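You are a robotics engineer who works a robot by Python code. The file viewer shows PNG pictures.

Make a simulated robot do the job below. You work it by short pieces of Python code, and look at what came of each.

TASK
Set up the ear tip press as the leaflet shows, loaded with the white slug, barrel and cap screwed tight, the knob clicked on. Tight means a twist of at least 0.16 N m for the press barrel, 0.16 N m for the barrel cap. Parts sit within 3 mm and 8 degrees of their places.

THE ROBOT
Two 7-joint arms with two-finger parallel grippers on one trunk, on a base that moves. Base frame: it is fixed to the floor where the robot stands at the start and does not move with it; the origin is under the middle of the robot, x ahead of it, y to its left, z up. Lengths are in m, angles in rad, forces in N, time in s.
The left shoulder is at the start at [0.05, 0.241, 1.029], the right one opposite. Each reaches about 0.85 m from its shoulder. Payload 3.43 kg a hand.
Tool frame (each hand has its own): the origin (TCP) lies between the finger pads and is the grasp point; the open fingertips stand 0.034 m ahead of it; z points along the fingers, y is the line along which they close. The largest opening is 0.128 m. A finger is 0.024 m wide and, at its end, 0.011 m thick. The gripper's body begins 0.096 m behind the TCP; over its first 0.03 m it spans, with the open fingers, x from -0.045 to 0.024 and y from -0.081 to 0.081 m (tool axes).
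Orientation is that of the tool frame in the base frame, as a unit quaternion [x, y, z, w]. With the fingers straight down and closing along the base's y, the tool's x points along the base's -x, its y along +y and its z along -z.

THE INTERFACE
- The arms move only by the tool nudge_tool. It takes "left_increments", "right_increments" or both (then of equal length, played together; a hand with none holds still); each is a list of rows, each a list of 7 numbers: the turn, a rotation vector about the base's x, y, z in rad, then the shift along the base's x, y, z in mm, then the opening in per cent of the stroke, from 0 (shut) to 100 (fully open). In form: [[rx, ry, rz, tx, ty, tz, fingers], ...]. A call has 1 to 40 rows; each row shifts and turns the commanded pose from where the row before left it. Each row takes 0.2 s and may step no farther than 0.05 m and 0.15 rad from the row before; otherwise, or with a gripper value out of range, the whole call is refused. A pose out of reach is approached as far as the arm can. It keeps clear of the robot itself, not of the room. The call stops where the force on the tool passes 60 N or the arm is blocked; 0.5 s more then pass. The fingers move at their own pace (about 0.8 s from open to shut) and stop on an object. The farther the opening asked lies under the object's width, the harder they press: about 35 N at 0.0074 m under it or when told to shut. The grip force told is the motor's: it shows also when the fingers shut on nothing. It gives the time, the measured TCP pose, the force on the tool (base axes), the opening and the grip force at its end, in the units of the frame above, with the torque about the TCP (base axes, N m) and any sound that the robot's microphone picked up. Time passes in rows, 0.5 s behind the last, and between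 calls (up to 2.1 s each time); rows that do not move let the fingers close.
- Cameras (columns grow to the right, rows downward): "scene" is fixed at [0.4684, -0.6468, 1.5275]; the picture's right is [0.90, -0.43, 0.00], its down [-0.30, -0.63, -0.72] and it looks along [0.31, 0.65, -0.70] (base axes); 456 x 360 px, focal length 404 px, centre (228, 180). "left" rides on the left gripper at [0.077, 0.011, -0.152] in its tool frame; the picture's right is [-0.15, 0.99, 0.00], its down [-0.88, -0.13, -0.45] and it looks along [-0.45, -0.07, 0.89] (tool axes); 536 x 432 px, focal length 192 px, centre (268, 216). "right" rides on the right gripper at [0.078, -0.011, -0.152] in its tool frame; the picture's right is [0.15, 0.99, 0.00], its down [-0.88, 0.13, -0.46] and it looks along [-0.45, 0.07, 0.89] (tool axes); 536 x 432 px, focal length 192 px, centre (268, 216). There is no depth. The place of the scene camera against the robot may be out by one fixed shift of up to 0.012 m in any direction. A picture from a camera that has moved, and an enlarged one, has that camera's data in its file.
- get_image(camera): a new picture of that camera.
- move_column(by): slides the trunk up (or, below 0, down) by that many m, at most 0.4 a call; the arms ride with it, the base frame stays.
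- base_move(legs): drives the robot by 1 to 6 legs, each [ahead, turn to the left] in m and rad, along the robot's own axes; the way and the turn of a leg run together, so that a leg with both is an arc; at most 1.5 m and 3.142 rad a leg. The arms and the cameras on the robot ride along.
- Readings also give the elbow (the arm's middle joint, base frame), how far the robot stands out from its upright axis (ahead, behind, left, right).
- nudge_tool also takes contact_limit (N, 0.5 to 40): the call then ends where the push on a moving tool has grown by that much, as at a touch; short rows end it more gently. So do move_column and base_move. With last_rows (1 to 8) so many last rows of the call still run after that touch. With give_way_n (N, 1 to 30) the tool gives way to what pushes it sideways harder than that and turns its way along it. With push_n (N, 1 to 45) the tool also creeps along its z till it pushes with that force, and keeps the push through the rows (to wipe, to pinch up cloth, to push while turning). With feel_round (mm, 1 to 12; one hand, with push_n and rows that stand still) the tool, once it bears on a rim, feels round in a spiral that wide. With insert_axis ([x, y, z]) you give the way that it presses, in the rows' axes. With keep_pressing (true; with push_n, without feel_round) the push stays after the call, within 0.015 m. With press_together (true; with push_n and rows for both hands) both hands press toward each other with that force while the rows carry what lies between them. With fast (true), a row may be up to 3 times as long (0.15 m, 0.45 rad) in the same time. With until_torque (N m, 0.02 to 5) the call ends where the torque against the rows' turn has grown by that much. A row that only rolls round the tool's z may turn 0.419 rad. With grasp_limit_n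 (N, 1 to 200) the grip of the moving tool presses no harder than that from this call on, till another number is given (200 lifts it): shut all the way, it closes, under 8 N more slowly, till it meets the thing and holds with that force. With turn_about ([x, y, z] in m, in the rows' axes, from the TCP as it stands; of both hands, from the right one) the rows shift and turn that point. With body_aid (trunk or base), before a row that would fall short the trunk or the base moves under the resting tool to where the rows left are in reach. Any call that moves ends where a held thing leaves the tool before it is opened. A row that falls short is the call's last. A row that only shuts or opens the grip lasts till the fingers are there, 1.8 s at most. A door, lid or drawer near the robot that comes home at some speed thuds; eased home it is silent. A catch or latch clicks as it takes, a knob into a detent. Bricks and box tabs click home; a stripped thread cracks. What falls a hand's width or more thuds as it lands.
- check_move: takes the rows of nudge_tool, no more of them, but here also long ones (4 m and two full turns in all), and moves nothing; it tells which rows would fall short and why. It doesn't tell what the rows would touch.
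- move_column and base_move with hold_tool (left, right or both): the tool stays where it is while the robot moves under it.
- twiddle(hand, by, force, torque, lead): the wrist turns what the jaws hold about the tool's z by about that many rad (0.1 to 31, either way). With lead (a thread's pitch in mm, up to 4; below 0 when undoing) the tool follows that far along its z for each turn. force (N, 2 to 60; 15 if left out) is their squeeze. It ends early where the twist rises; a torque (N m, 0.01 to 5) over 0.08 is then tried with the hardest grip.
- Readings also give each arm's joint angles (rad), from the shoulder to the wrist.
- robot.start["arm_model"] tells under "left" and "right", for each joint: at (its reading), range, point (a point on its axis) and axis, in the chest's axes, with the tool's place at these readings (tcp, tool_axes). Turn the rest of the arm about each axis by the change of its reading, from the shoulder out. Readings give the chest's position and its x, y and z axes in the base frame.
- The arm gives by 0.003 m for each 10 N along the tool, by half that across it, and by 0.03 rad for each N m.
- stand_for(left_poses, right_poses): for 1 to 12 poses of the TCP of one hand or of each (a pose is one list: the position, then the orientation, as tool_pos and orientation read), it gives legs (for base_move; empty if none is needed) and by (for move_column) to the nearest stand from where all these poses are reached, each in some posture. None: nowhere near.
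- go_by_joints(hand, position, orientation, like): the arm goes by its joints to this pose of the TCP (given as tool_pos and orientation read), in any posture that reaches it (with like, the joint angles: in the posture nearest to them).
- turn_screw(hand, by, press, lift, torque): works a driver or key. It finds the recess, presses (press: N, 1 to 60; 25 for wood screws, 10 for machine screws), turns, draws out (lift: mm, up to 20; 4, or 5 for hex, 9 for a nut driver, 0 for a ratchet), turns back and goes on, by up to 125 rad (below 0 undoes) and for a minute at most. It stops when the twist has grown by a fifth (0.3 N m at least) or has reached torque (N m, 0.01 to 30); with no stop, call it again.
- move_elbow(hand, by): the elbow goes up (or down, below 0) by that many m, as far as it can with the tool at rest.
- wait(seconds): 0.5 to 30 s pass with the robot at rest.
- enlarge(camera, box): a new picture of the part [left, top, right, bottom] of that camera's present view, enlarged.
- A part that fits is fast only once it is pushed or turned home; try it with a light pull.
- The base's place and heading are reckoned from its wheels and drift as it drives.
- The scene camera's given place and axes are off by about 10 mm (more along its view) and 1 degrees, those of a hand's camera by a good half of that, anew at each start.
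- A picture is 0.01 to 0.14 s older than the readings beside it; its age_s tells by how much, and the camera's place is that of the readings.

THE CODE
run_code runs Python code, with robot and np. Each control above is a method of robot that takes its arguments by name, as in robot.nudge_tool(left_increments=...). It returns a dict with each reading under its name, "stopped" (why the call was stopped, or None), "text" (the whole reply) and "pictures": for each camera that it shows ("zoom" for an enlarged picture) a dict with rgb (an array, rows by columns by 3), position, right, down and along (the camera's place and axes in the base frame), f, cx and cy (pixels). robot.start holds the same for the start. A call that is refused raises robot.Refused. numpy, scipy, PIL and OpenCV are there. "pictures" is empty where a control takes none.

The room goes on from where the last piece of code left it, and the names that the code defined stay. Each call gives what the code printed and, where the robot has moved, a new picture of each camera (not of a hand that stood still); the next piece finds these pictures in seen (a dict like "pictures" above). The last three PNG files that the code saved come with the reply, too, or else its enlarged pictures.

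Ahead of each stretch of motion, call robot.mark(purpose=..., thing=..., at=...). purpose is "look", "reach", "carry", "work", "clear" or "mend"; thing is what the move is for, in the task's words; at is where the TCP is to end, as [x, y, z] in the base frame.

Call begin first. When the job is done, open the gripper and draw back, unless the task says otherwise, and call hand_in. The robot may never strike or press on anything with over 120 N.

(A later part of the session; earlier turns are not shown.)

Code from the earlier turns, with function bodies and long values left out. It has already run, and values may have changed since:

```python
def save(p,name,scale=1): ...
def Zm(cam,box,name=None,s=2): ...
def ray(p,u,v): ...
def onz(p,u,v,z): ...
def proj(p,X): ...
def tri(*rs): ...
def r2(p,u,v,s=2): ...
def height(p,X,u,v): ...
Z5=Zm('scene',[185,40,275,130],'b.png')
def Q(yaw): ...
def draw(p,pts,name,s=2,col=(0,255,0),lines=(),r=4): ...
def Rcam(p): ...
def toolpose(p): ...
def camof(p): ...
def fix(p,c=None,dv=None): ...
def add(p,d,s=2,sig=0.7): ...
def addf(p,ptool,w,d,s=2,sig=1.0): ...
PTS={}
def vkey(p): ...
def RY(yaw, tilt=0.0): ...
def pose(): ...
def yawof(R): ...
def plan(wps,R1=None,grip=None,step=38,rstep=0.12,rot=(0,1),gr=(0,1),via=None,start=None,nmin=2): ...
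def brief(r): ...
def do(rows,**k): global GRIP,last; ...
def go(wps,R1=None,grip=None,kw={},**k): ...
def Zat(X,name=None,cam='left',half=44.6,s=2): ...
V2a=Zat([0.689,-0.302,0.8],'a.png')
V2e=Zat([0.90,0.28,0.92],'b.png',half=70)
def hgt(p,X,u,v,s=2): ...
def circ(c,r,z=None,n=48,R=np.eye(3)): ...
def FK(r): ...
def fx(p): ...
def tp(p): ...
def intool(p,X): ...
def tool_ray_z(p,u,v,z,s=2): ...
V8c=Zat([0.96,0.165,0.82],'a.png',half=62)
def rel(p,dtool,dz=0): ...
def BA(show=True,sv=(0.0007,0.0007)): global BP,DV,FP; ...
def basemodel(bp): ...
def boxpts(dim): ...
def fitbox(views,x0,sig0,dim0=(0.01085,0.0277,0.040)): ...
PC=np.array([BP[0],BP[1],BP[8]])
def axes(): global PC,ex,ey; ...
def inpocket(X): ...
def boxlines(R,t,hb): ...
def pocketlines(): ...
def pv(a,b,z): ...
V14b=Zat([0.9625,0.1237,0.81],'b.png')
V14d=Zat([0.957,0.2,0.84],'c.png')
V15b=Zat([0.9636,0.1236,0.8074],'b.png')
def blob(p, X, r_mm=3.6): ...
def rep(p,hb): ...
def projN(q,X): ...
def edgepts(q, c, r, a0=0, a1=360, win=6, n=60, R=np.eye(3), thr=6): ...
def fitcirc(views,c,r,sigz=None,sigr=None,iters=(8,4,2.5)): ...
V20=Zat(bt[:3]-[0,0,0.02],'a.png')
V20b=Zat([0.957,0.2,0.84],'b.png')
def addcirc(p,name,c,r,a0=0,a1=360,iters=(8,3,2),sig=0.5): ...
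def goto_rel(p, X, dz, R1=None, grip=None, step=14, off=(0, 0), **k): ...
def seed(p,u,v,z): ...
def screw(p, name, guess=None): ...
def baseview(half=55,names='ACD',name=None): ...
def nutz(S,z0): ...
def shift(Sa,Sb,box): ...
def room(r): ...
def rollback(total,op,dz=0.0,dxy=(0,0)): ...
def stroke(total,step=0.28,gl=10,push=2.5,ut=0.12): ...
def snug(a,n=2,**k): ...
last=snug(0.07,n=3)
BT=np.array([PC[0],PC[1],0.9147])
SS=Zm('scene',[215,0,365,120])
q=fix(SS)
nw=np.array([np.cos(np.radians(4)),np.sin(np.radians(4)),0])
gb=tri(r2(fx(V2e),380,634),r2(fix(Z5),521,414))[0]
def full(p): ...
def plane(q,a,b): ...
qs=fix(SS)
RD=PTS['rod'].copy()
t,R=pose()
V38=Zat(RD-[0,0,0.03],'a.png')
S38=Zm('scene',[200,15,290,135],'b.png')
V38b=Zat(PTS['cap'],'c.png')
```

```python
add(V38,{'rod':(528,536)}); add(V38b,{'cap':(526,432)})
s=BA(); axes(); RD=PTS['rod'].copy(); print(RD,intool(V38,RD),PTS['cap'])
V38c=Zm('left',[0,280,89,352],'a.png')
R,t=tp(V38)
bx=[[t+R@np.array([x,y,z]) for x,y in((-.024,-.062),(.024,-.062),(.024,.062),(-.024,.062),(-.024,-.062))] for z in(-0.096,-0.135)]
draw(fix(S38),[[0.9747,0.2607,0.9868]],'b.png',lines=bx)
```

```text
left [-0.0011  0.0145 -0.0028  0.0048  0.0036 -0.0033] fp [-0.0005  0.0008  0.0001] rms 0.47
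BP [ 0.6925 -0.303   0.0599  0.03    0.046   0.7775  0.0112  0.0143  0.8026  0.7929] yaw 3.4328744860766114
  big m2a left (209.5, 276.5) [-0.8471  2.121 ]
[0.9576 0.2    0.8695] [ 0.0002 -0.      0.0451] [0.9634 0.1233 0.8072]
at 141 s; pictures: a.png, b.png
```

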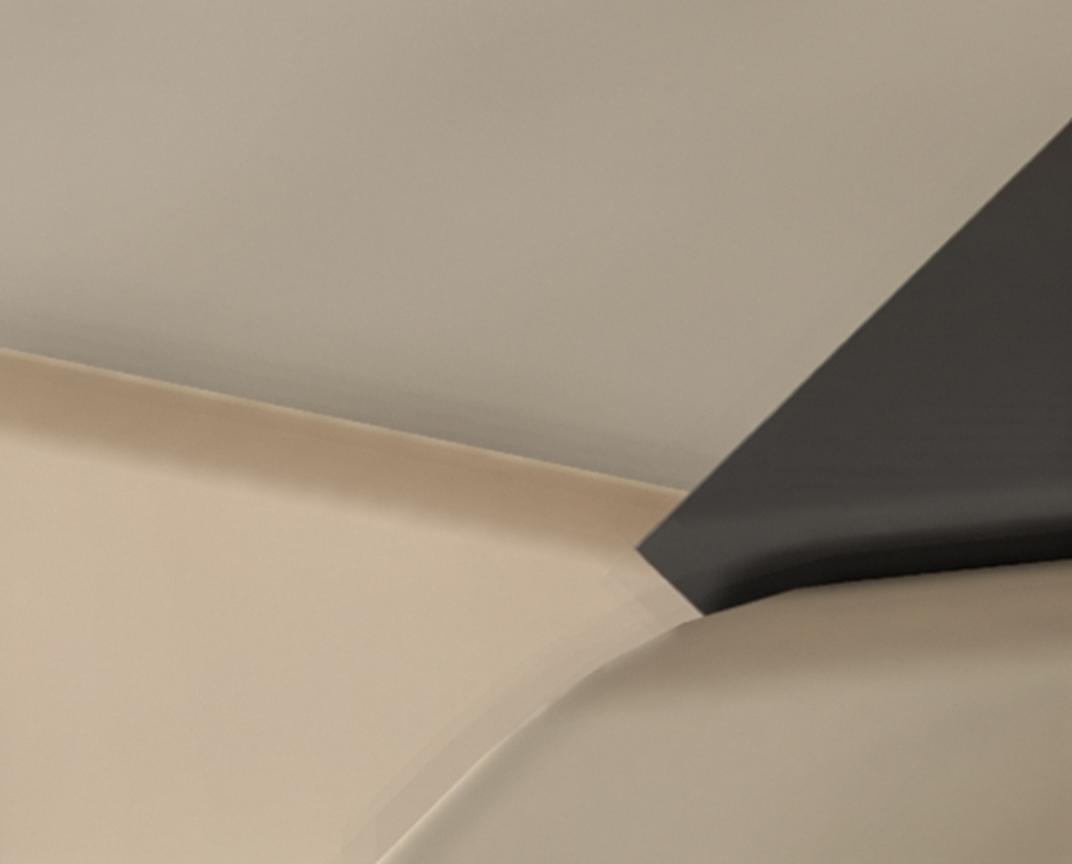

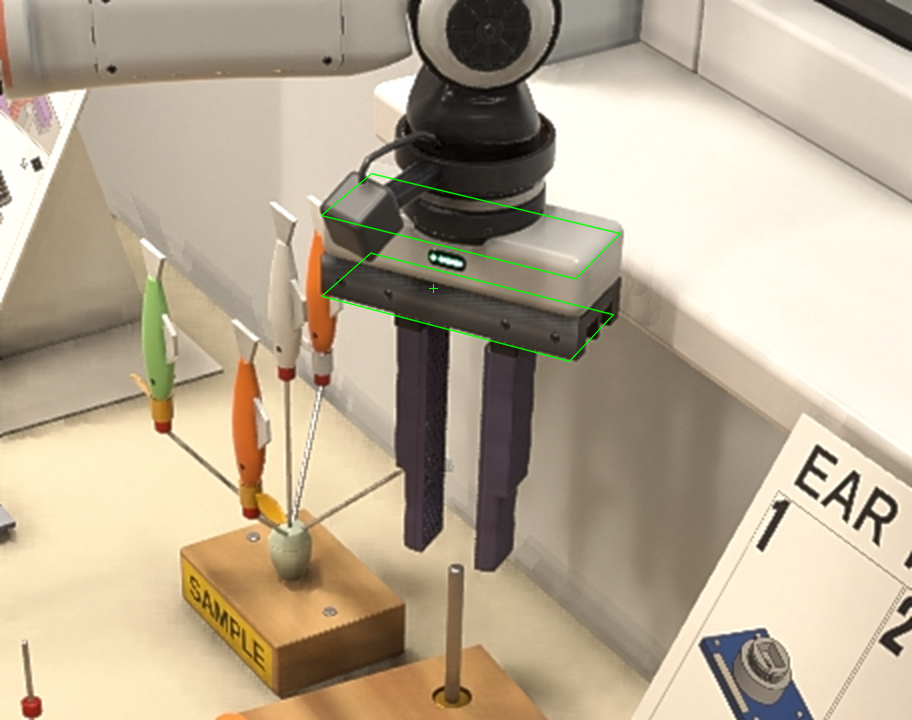

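```python
n,o=plane(fx(V38c),(0,349/2),(344,491/2))
for uv in((53,112),(259,259)):
    o2,d=ray(qs,*uv); print('sill lower edge',o2+d*((o-o2)@n)/(d@n))
zc=tp(V38)[1][2]
goto_rel(V38,RD,RD[2]-0.025+0.034-zc,RY(35),grip=14,rot=(0,0.5),gr=(0,0.3))
V39=Zat(RD-[0,0,0.03],'a.png')
```

```text
sill lower edge [1.0256 0.4183 0.9915]
sill lower edge [1.0435 0.0643 0.9953]
4 rows
stopped: None | pos [0.9563, 0.2024, 0.8775] F [0.0, 0.6, -0.1] M [-0.01, 0.0, 0.03] w 0.0187 gf 0.1 j [1.433, 1.941, -1.559, 1.306, 1.653, -1.471, 1.021]
    ["left joints allow a turn about the tool's z of: [4.014, -1.92]"]
    cam-pose [0.9568 0.2008 0.8787] yaw 34.79 z-axis [-0.0031 -0.0039 -1.    ]
at 142 s; pictures: scene, left, a.png
```

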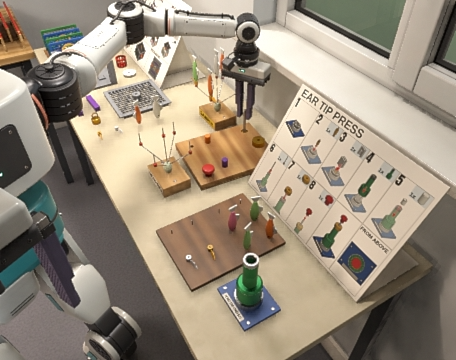

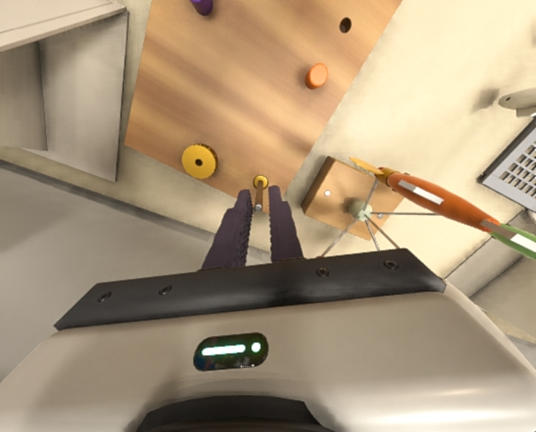

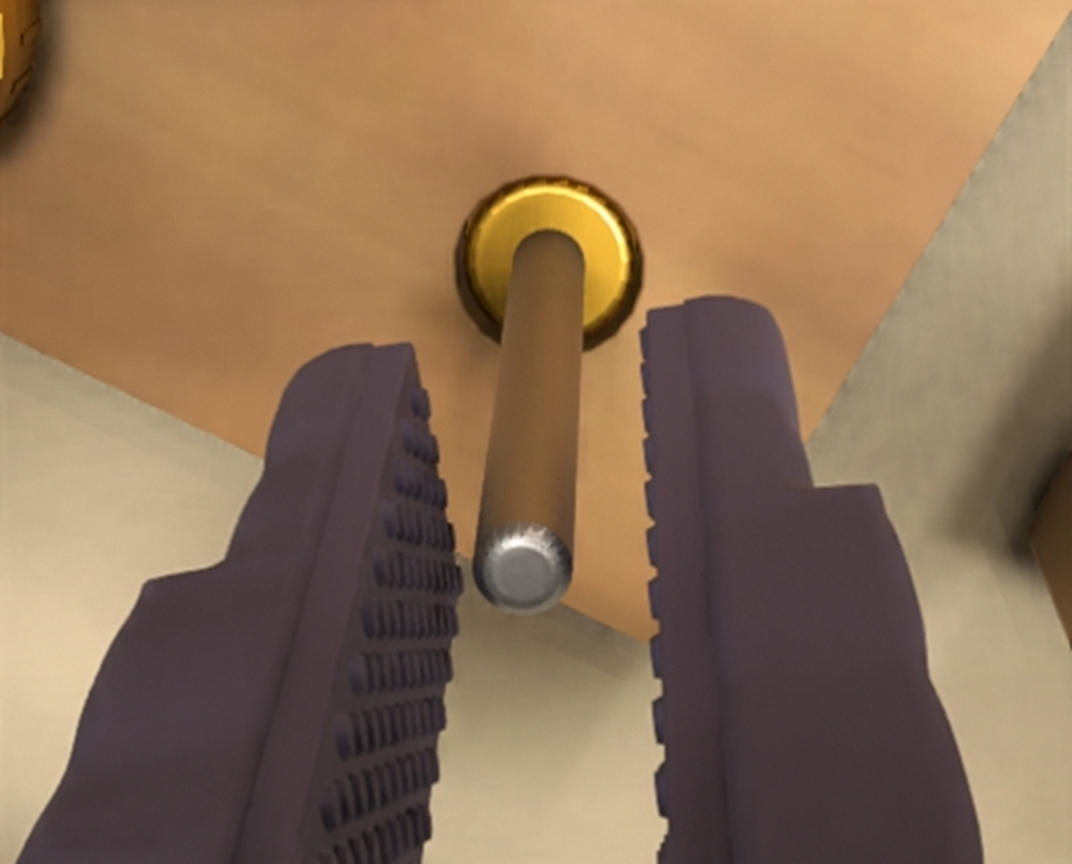

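```python
zt_=intool(V39,RD)[2]; c=tool_ray_z(V39,522,573,zt_); print(c)
v=toolpose(V39)[0]@np.array([0,c[1],0])*1000
do([[0.002,0,0,v[0],v[1],0,11],[0,0,0,0,0,0,0],[0,0,0,0,0,0,0]],grasp_limit_n=30)
V40=Zat(RD-[0,0,0.03],'a.png')
```

```text
[-0.0002 -0.0017  0.0092]
stopped: None | pos [0.9577, 0.1996, 0.8776] F [-0.8, 0.8, -0.5] M [0.01, 0.0, -0.01] w 0.007 gf 30.2 j [1.429, 1.936, -1.555, 1.306, 1.646, -1.47, 1.028]
    ["left joints allow a turn about the tool's z of: [4.014, -1.92]"]
    cam-pose [0.9585 0.2004 0.8777] yaw 34.76 z-axis [ 0.0021  0.0054 -1.    ]
at 143 s; pictures: scene, left, a.png
```

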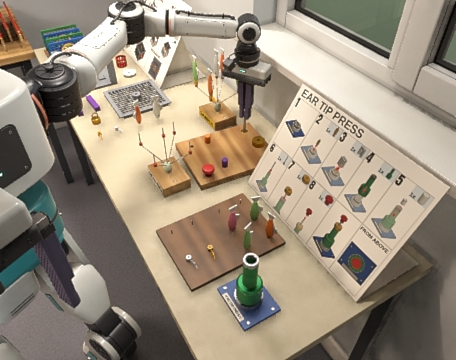

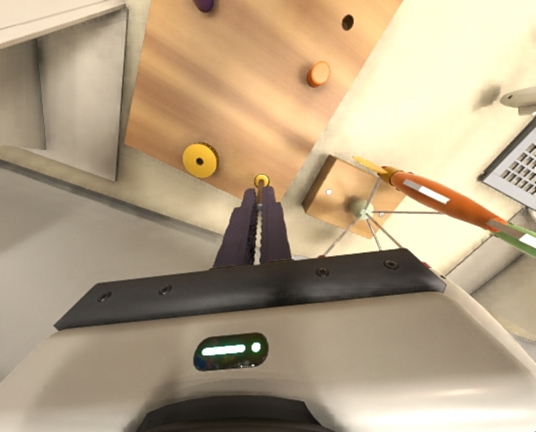

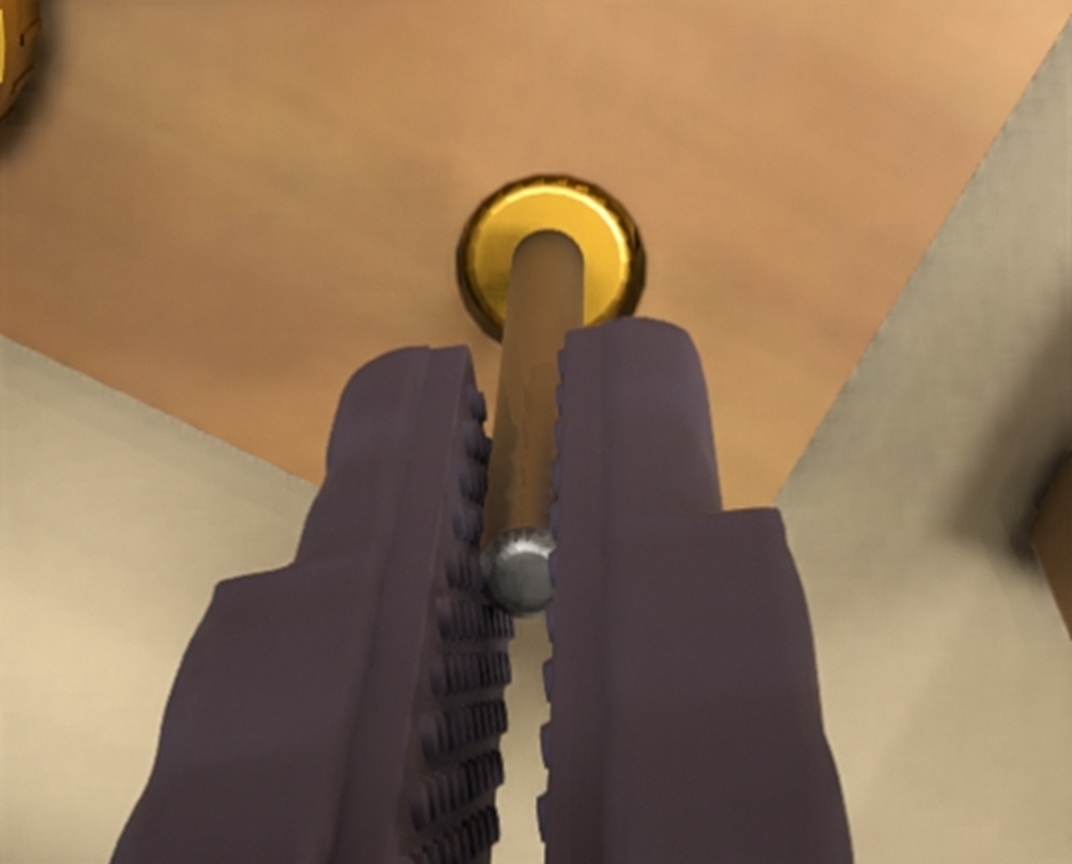

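```python
zt_=intool(V40,RD)[2]; rt_t=tool_ray_z(V40,524,577,zt_); rh_t=tool_ray_z(V40,548,263,intool(V40,[0.9576,0.1999,0.7902])[2]); print(rt_t,rh_t)
robot.mark(purpose='carry',thing='plunger',at=[PC[0],PC[1],0.96])
t,R=pose()
go([[t[0],t[1],0.90],[t[0]-0.002,t[1]-0.002,0.93],[0.90,0.12,1.0],[0.79,-0.08,1.05],[PC[0]+0.012,PC[1]+0.035,1.052],[PC[0],PC[1],1.031]],RY(4),grip=0,rot=(0.3,0.9))
V41=Zat(BT+[0,0,0.02],'a.png'); S41=Zat(BT+[0,0,0.03],'b.png',cam='scene'); V41b=Zat([PC[0],PC[1],0.78],'c.png')
```

```text
[ 0.0008 -0.0004  0.0082] [0.0017 0.0001 0.0875]
26 rows
stopped: None | pos [0.6918, -0.3045, 1.029] F [-0.3, -0.3, 0.1] M [-0.02, 0.03, 0.01] w 0.007 gf 29.8 j [-0.792, 2.503, 0.836, 1.548, 2.185, -1.414, 1.758]
    ["left joints allow a turn about the tool's z of: [4.887, -1.222]"]
    cam-pose [ 0.6912 -0.3039  1.0304] yaw 4.13 z-axis [-0.0048 -0.006  -1.    ]
at 149 s; pictures: scene, left, a.png, b.png, c.png
```

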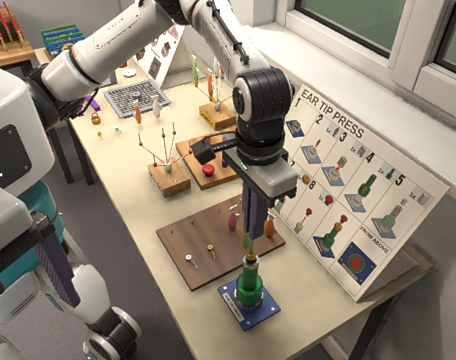

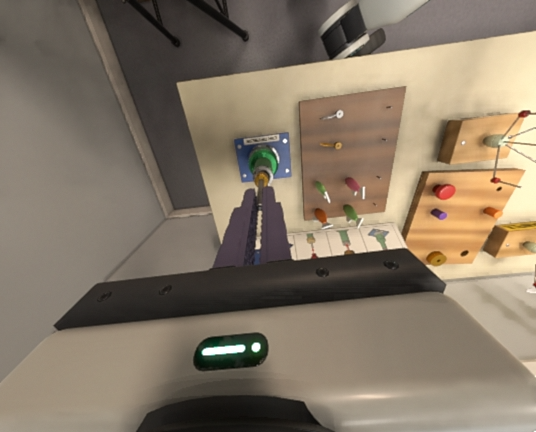

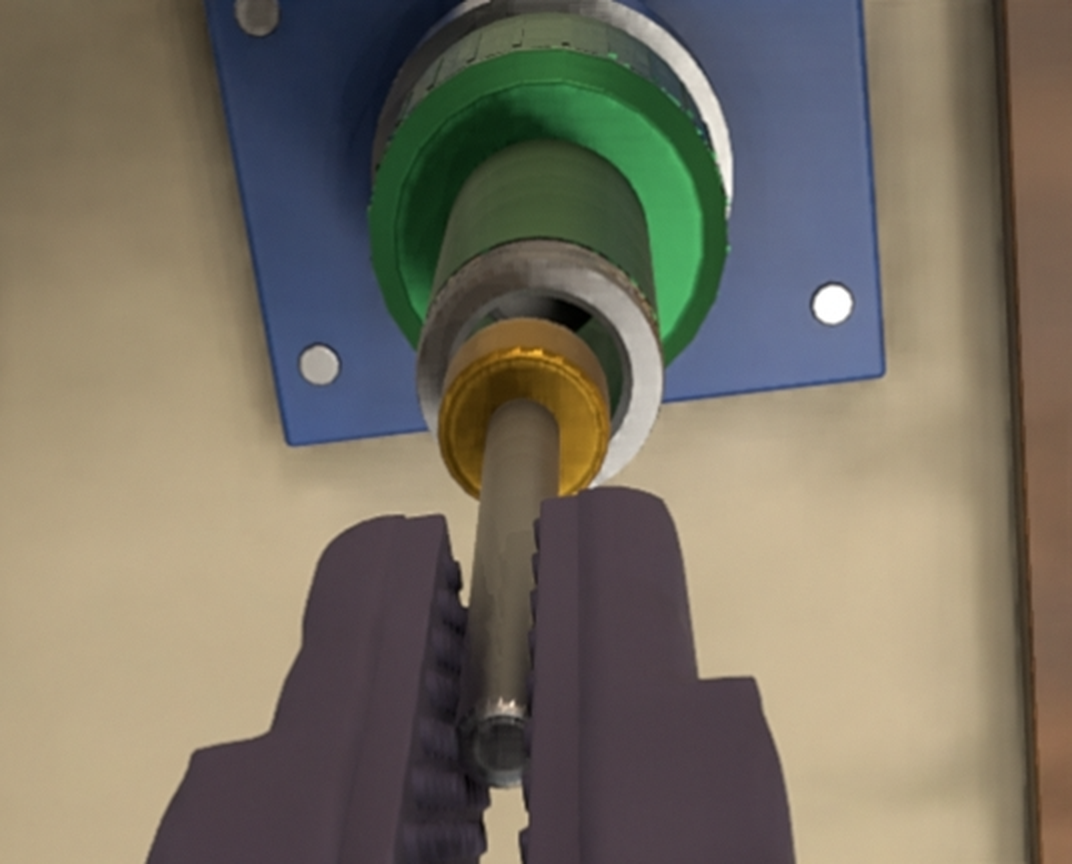

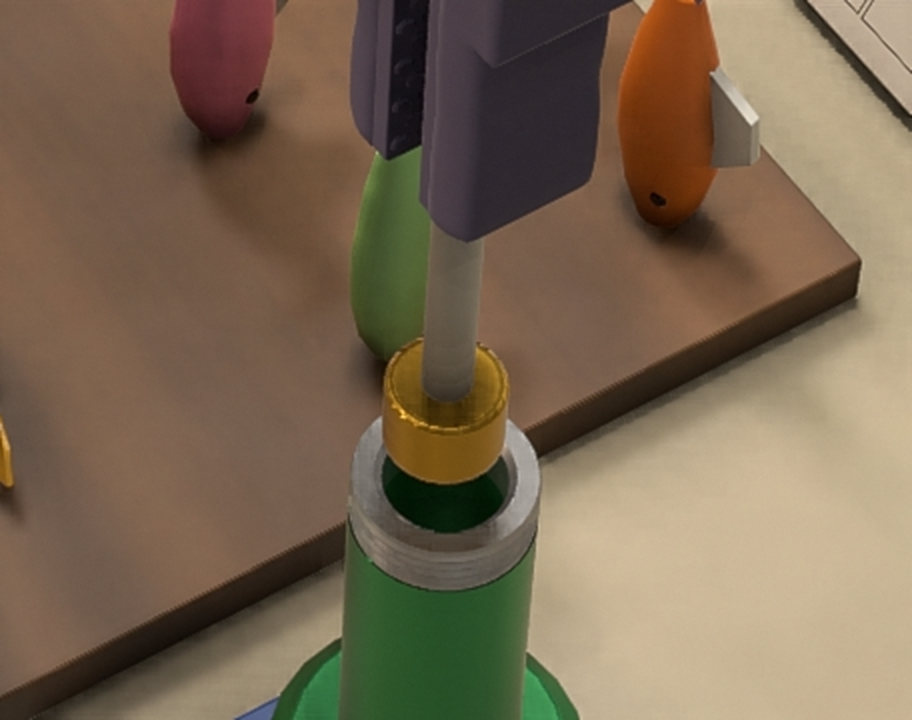

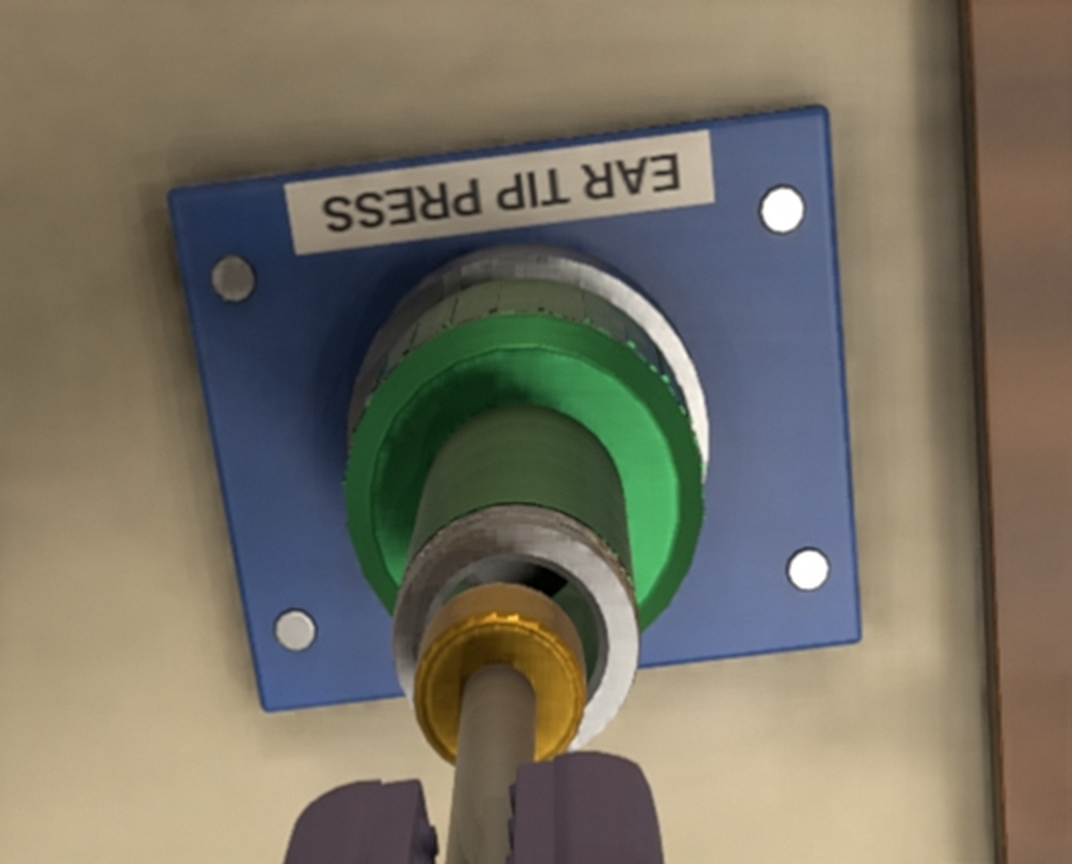

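```python
add(V41b,{'A':(782,209),'B':(808,569),'C':(294,630),'D':(233,277)}); s=BA(); axes(); R,t=tp(V41); BT=np.array([PC[0],PC[1],0.9147])
def top(X): return inpocket(X)-[0,0,(BT[2]-PC[2])*1000]
H=t+R@rh_t; print('pred head top',top(H),'rod top',top(t+R@rt_t))
x=fitcirc([(fx(V41),-100,-40),(fx(V41),50,100),(fix(S41),120,170),(fix(S41),-50,20)],H-[0,0,0.0007],0.0093,iters=(4,2,2)); print('head',top(x[:3]),x[3])
xb=fitcirc([(fx(V41),135,225),(fix(S41),200,280)],H-[0,0,0.013],0.0093,sigr=0.0001,iters=(4,2,2)); print('head bottom',top(xb[:3]))
xh=fitcirc([(fx(V41),40,110),(fx(V41),-110,-80)],BT,0.0146,sigr=0.00005,sigz=0.0001,iters=(3,2)); print('rim by hand cam',top(xh[:3]))
L=[circ(x[:3],x[3]),circ(xb[:3],x[3]),circ(BT,0.0147),circ(BT-[0,0,0.001],0.0098)]
draw(fx(V41),[t+R@rt_t],'a.png',lines=L); draw(fix(S41),[],'b.png',lines=L)
```

```text
left [-0.0013  0.0145 -0.0027  0.0048  0.0035 -0.0033] fp [-0.0005  0.0008  0.    ] rms 0.5
BP [ 0.6925 -0.3031  0.0594  0.03    0.046   0.7775  0.0112  0.0143  0.8026  0.7929] yaw 3.4037688028321758
  big m2a left (209.5, 276.5) [-0.8615  2.1272]
  big D left (116.5, 138.5) [-0.3128  2.5272]
pred head top [-2.3825 -0.6172 27.8925] rod top [ -1.1296  -0.7047 107.2008]
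circle [ 0.6911 -0.304   0.9392  0.0095] n [60, 55, 56, 48] med res 0.38
head [-1.4137 -0.8323 24.4872] 0.009506566253812212
circle [ 0.6911 -0.304   0.927   0.0095] n [60, 60] med res 0.01
head bottom [-1.3949 -0.8598 12.2585]
circle [ 0.6924 -0.3028  0.9147  0.0147] n [60, 60] med res 0.43
rim by hand cam [-0.043   0.2534  0.005 ]
at 149 s; pictures: a.png, b.png
```

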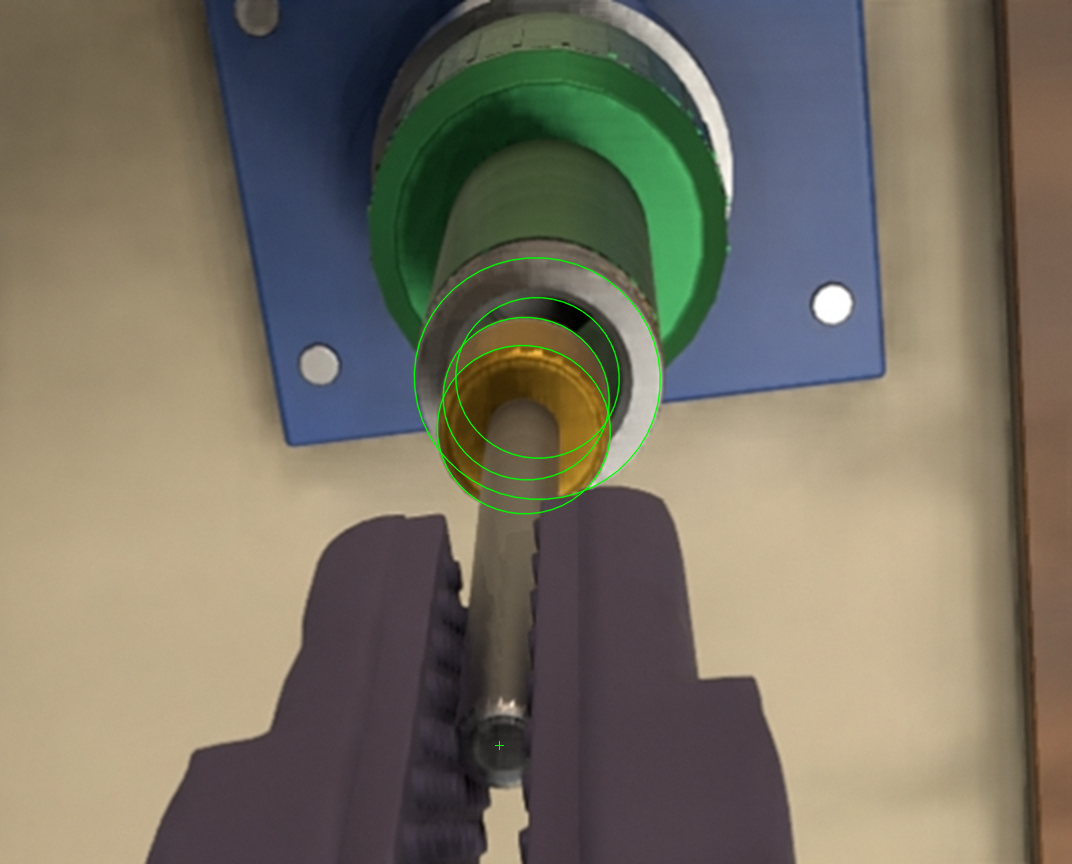

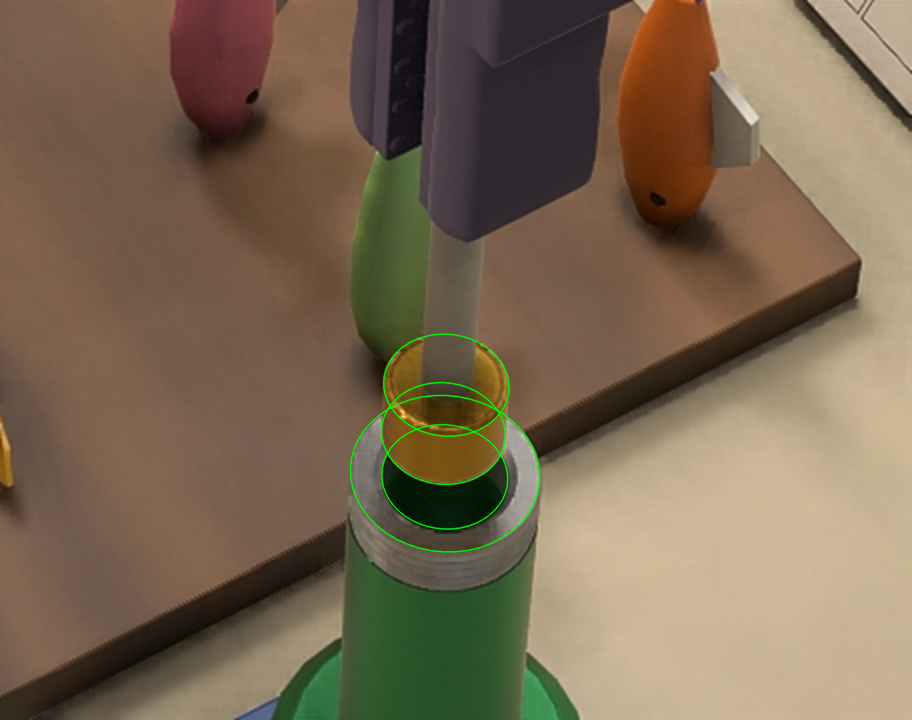

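```python
rows=[[0,0,0]+pv(1.35,1.05,-4)+[0],[0,0,0,0,0,-4,0]]+[[0,0,0,0,0,-2.5,0]]*3+[[0,0,0,0,0,-5,0]]*9+[[0,0,0,0,0,-2.5,0]]*4
do(rows,contact_limit=4)
V42=Zat(BT,'a.png'); S42=Zat(BT+[0,0,0.01],'b.png',cam='scene')
```

```text
stopped: stopped in row 17 (left hand): the force on the tool changed by as much as was asked; the commanded pose now lies on the row's line, as far along as the tool got | pos [0.694, -0.3019, 0.9671] F [0.4, 1.0, 1.0] M [0.0, 0.0, -0.02] w 0.007 gf 29.9 j [-0.883, 2.477, 0.803, 1.623, 2.103, -1.285, 1.798]
    ["left joints allow a turn about the tool's z of: [4.887, -1.222]", "stopped in row 17 (left hand): the force on the tool changed by as much as was asked; the commanded pose now lies on the row's line, as far along as the tool got"]
    cam-pose [ 0.6936 -0.3018  0.9683] yaw 4.14 z-axis [-0.0028 -0.0042 -1.    ]
at 153 s; pictures: scene, left, a.png, b.png
```

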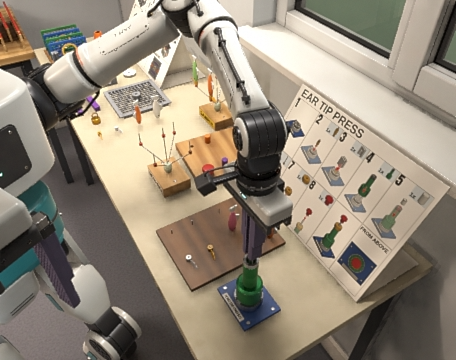

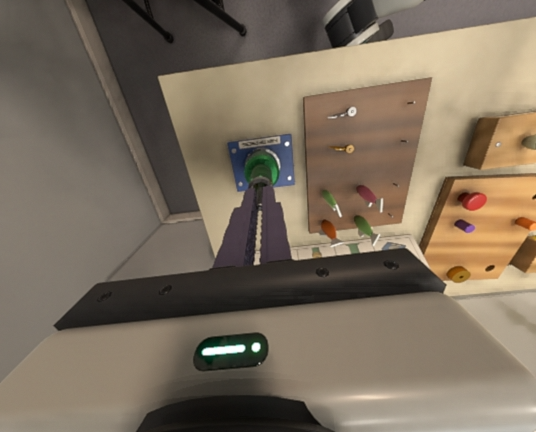

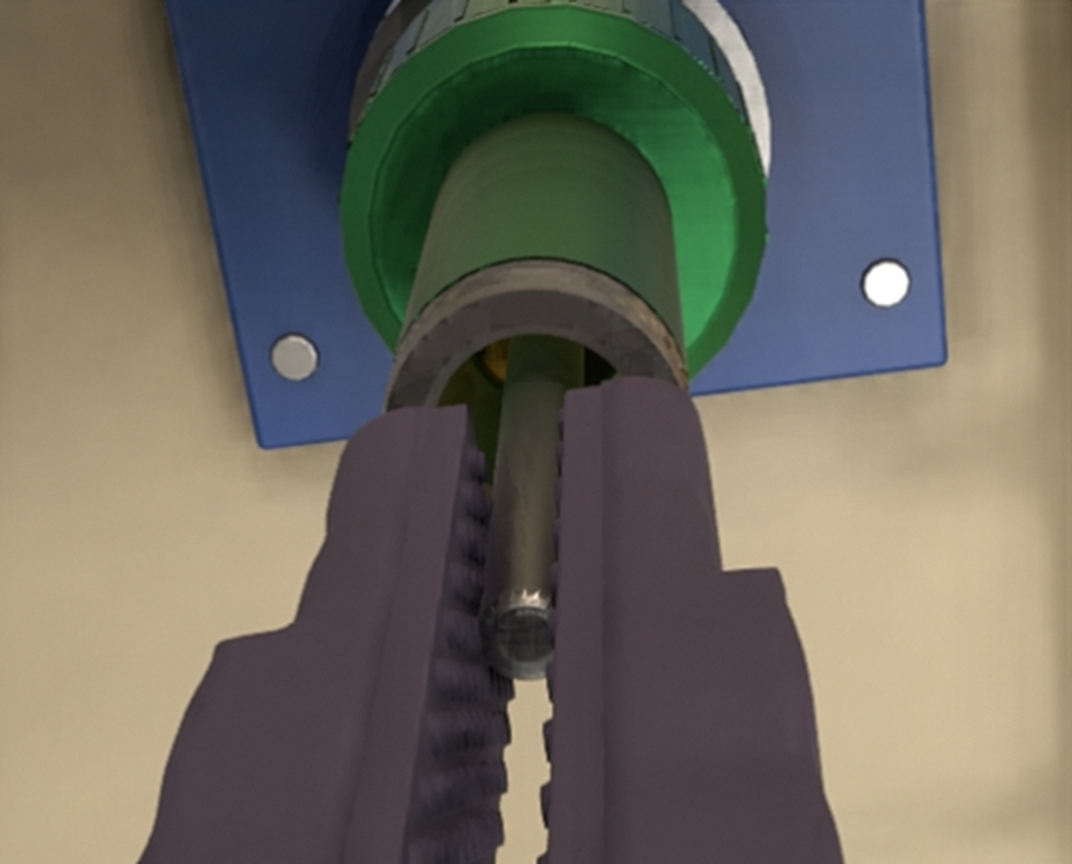

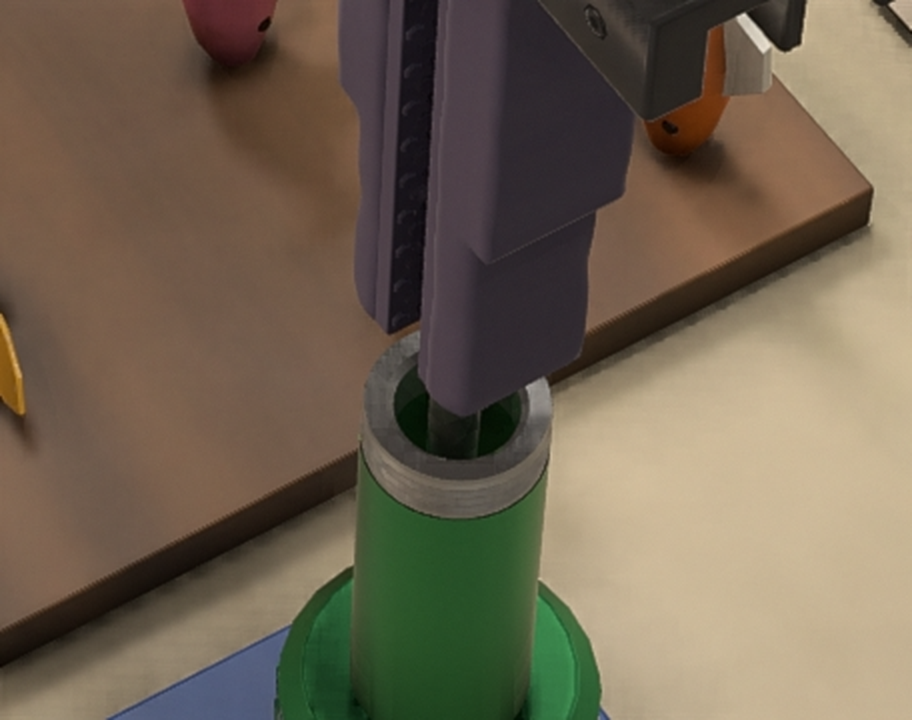

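```python
robot.mark(purpose='clear',thing='plunger',at=[PC[0],PC[1],0.968])
do([[0,0,0,0,0,0.2,20]])
CP=PTS['cap'].copy(); cc=fitcirc([(fx(V14b),0,360),(fx(V15b),0,360),(fx(V38b),0,360)],CP,0.0187,iters=(6,3,2)); ch=fitcirc([(fx(V14b),0,360),(fx(V15b),0,360),(fx(V38b),0,360)],CP,0.0044,iters=(3,2,2))
robot.mark(purpose='reach',thing='barrel cap',at=[CP[0],CP[1],0.828])
t,R=pose()
go([[t[0],t[1],1.0],[t[0]+0.004,t[1]+0.01,1.015],[0.75,-0.17,1.015],[0.86,0.04,0.985],[CP[0]-0.018,CP[1]-0.006,0.93],[CP[0],CP[1],0.868]],RY(35),grip=42,rot=(0.15,0.7),gr=(0.15,0.3))
V43=Zat(CP,'a.png'); S43=Zat(BT+[0,0,0.015],'b.png',cam='scene')
```

```text
stopped: None | pos [0.6939, -0.3028, 0.9687] F [0.4, 0.6, -0.5] M [0.0, -0.02, -0.01] w 0.0255 gf 0.1 j [-0.885, 2.477, 0.803, 1.62, 2.103, -1.285, 1.794]
    ["left joints allow a turn about the tool's z of: [4.887, -1.222]"]
    cam-pose [ 0.6933 -0.303   0.9679] yaw 4.11 z-axis [-0.0042 -0.002  -1.    ]
circle [0.9634 0.1231 0.8068 0.019 ] n [58, 57, 54] med res 0.51
circle [0.9634 0.1231 0.807  0.0045] n [60, 58, 53] med res 0.42
24 rows
stopped: None | pos [0.9628, 0.1229, 0.8676] F [-0.5, 0.6, 0.8] M [0.0, -0.05, -0.02] w 0.0541 gf 0.1 j [-0.833, 1.271, 1.038, 1.353, 1.33, -1.698, 1.182]
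    ["left joints allow a turn about the tool's z of: [4.189, -1.745]"]
    cam-pose [0.964  0.1233 0.8678] yaw 34.82 z-axis [ 0.004   0.0005 -1.    ]
at 159 s; pictures: scene, left, a.png, b.png
```

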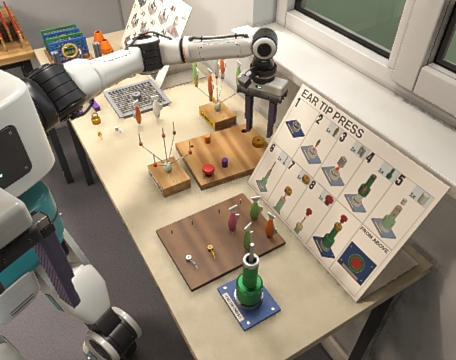

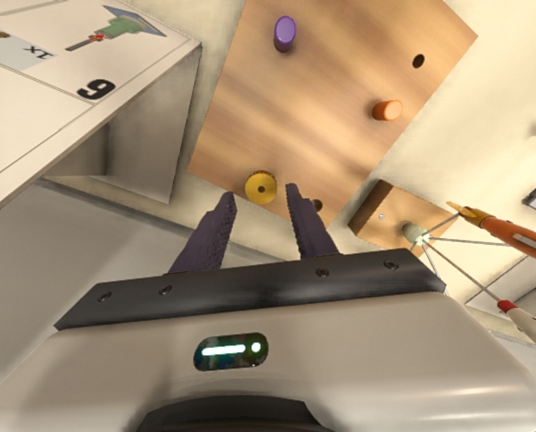

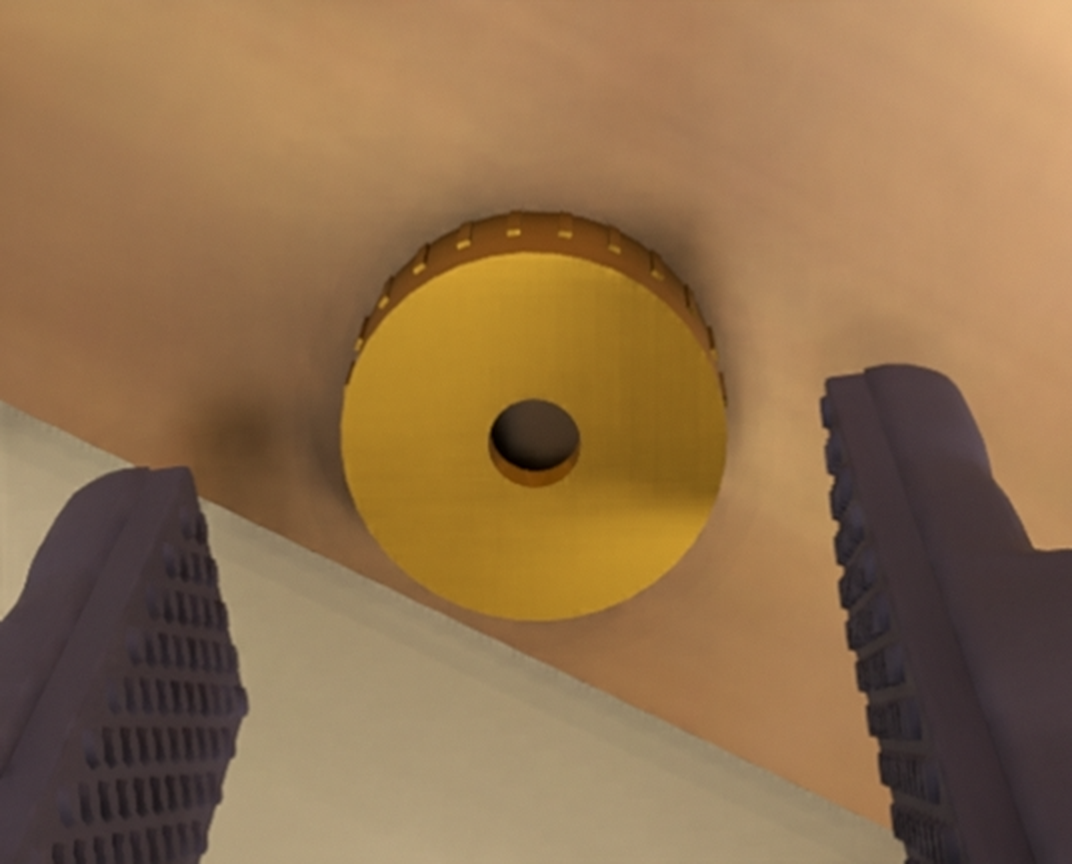

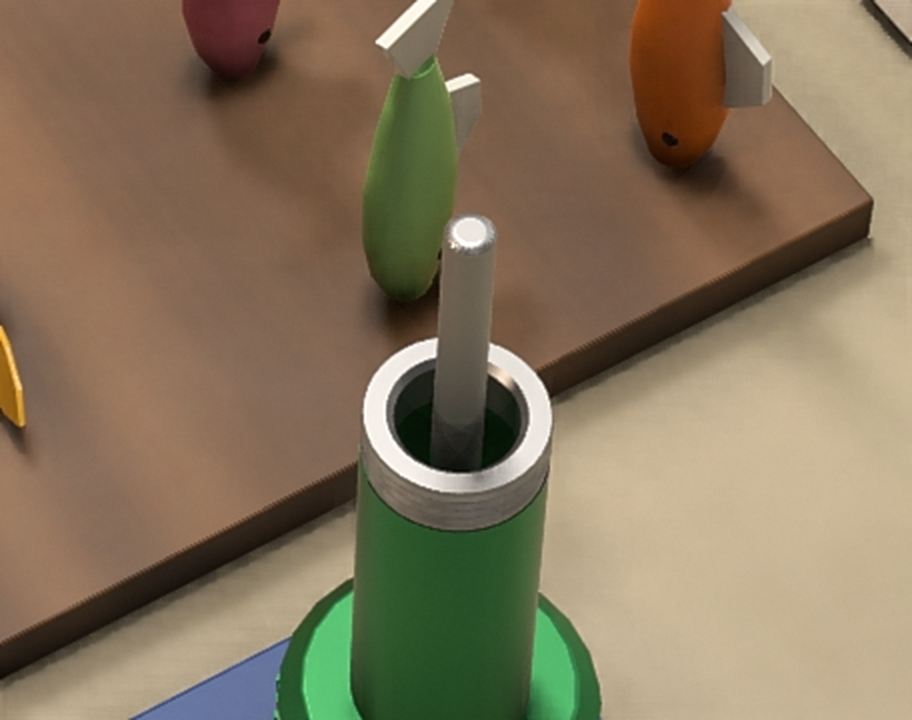

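```python
print(last['left_elbow'])
x=addcirc(V43,'cap',seed(V43,534,442,0.807),0.019,a0=-60,a1=130,iters=(4,2,2)); V43b=Zat(PTS['orange'],'a.png'); V43c=Zat(PTS['purple'],'b.png')
s=BA(); axes(); CP=PTS['cap'].copy(); print(CP,intool(V43,CP))
print('rod top',[top(onz(fix(S43),470/2,231/2,z)) for z in(0.958,0.96,0.962)])
```

```text
[0.7023, 0.2671, 1.0676]
circle [0.9641 0.1235 0.807  0.019 ] n [60] med res 0.02
left [-0.0013  0.0145 -0.0027  0.0048  0.0035 -0.0033] fp [-0.0005  0.0008  0.    ] rms 0.5
BP [ 0.6925 -0.3031  0.0593  0.03    0.046   0.7775  0.0112  0.0143  0.8026  0.7929] yaw 3.3999204228877633
  big m2a left (209.5, 276.5) [-0.864   2.1215]
  big D left (116.5, 138.5) [-0.317   2.5255]
[0.9634 0.1233 0.8072] [0.0002 0.0002 0.0604]
rod top [array([ 1.2258,  1.3802, 43.3   ]), array([ 0.3148,  0.1234, 45.3   ]), array([-0.5962, -1.1335, 47.3   ])]
at 159 s; pictures: a.png, b.png
```

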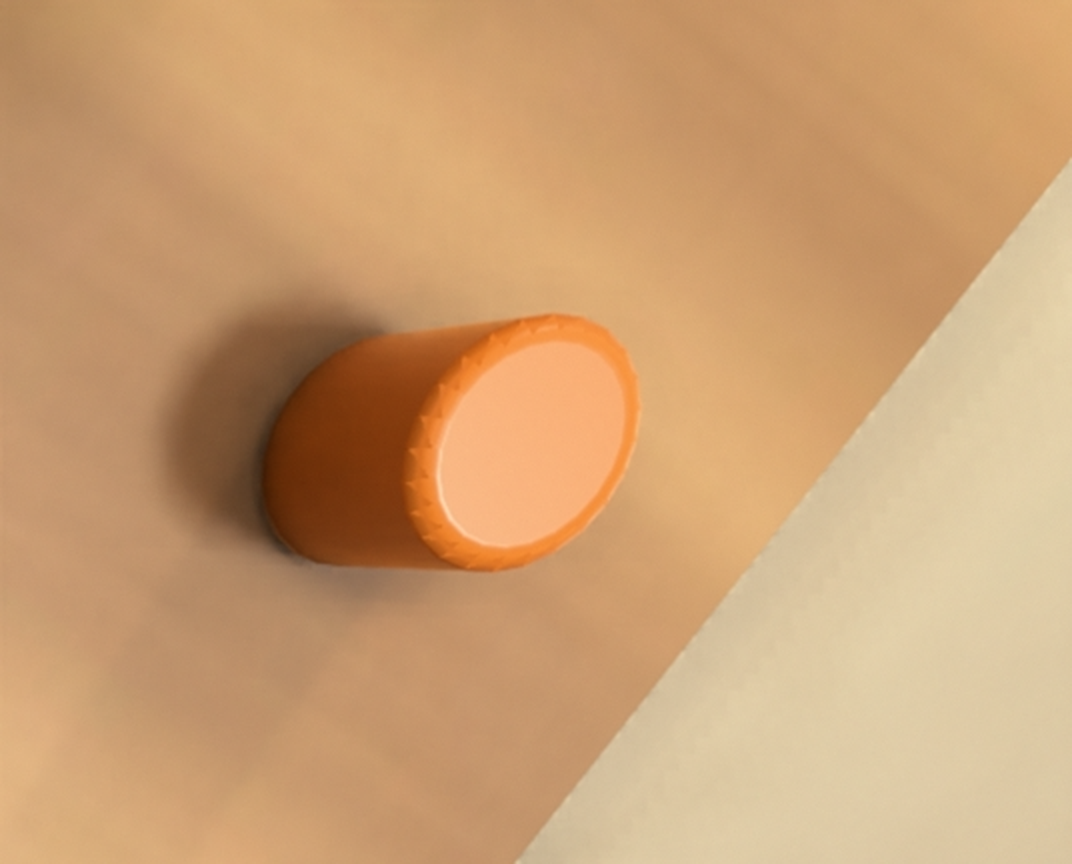

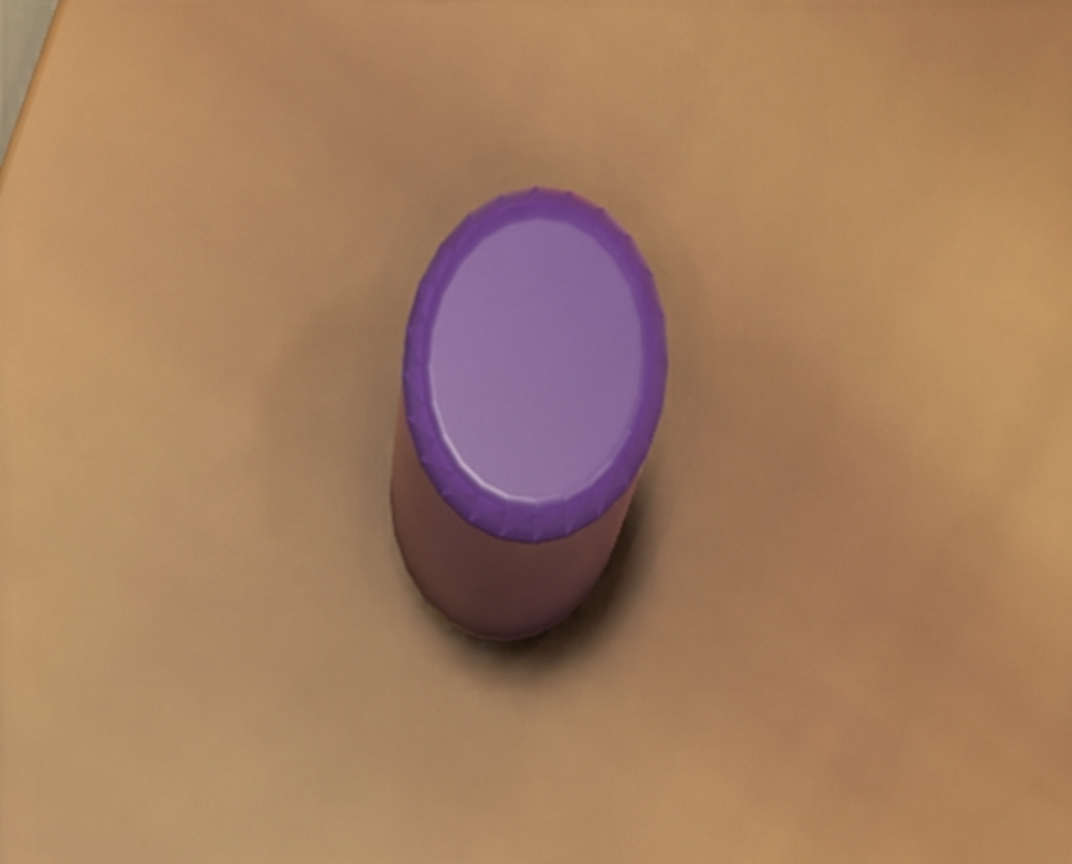

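```python
add(V43b,{'orange':(531,444)}); add(V43c,{'purple':(535,361)},sig=1.5); s=BA(); CP=PTS['cap'].copy()
zc=tp(V43)[1][2]
goto_rel(V43,CP,0.8285-zc,RY(35),grip=42,rot=(0,0.5)); print(last['left_elbow'])
V44=Zat(CP,'a.png')
x=fitcirc([(fx(V44),-40,110)],CP,0.019,sigz=0.0002,sigr=0.00005,iters=(12,4,2)); print(intool(V44,x[:3]))
draw(fx(V44),[],'a.png',lines=[circ(x[:3],0.019),circ(x[:3],0.0045)])
```

```text
left [-0.0013  0.0145 -0.0027  0.0048  0.0035 -0.0033] fp [-0.0005  0.0008  0.    ] rms 0.5
BP [ 0.6925 -0.3031  0.0593  0.03    0.046   0.7775  0.0112  0.0143  0.8026  0.7929] yaw 3.399979096983998
  big m2a left (209.5, 276.5) [-0.8636  2.1377]
  big D left (116.5, 138.5) [-0.315   2.5262]
4 rows
stopped: None | pos [0.9624, 0.1236, 0.8291] F [0.8, -0.4, 0.7] M [0.0, 0.01, -0.02] w 0.0541 gf 0.1 j [-0.822, 1.257, 0.922, 1.337, 1.342, -1.59, 1.19]
    ["left joints allow a turn about the tool's z of: [4.189, -1.745]"]
    cam-pose [0.9632 0.1232 0.8292] yaw 35.35 z-axis [ 0.0034  0.0013 -1.    ]
[0.6999, 0.2688, 1.0635]
circle [0.9626 0.1224 0.8072 0.0193] n [45] med res 0.4
[ 0.001  -0.0002  0.022 ]
at 160 s; pictures: scene, left, a.png
```

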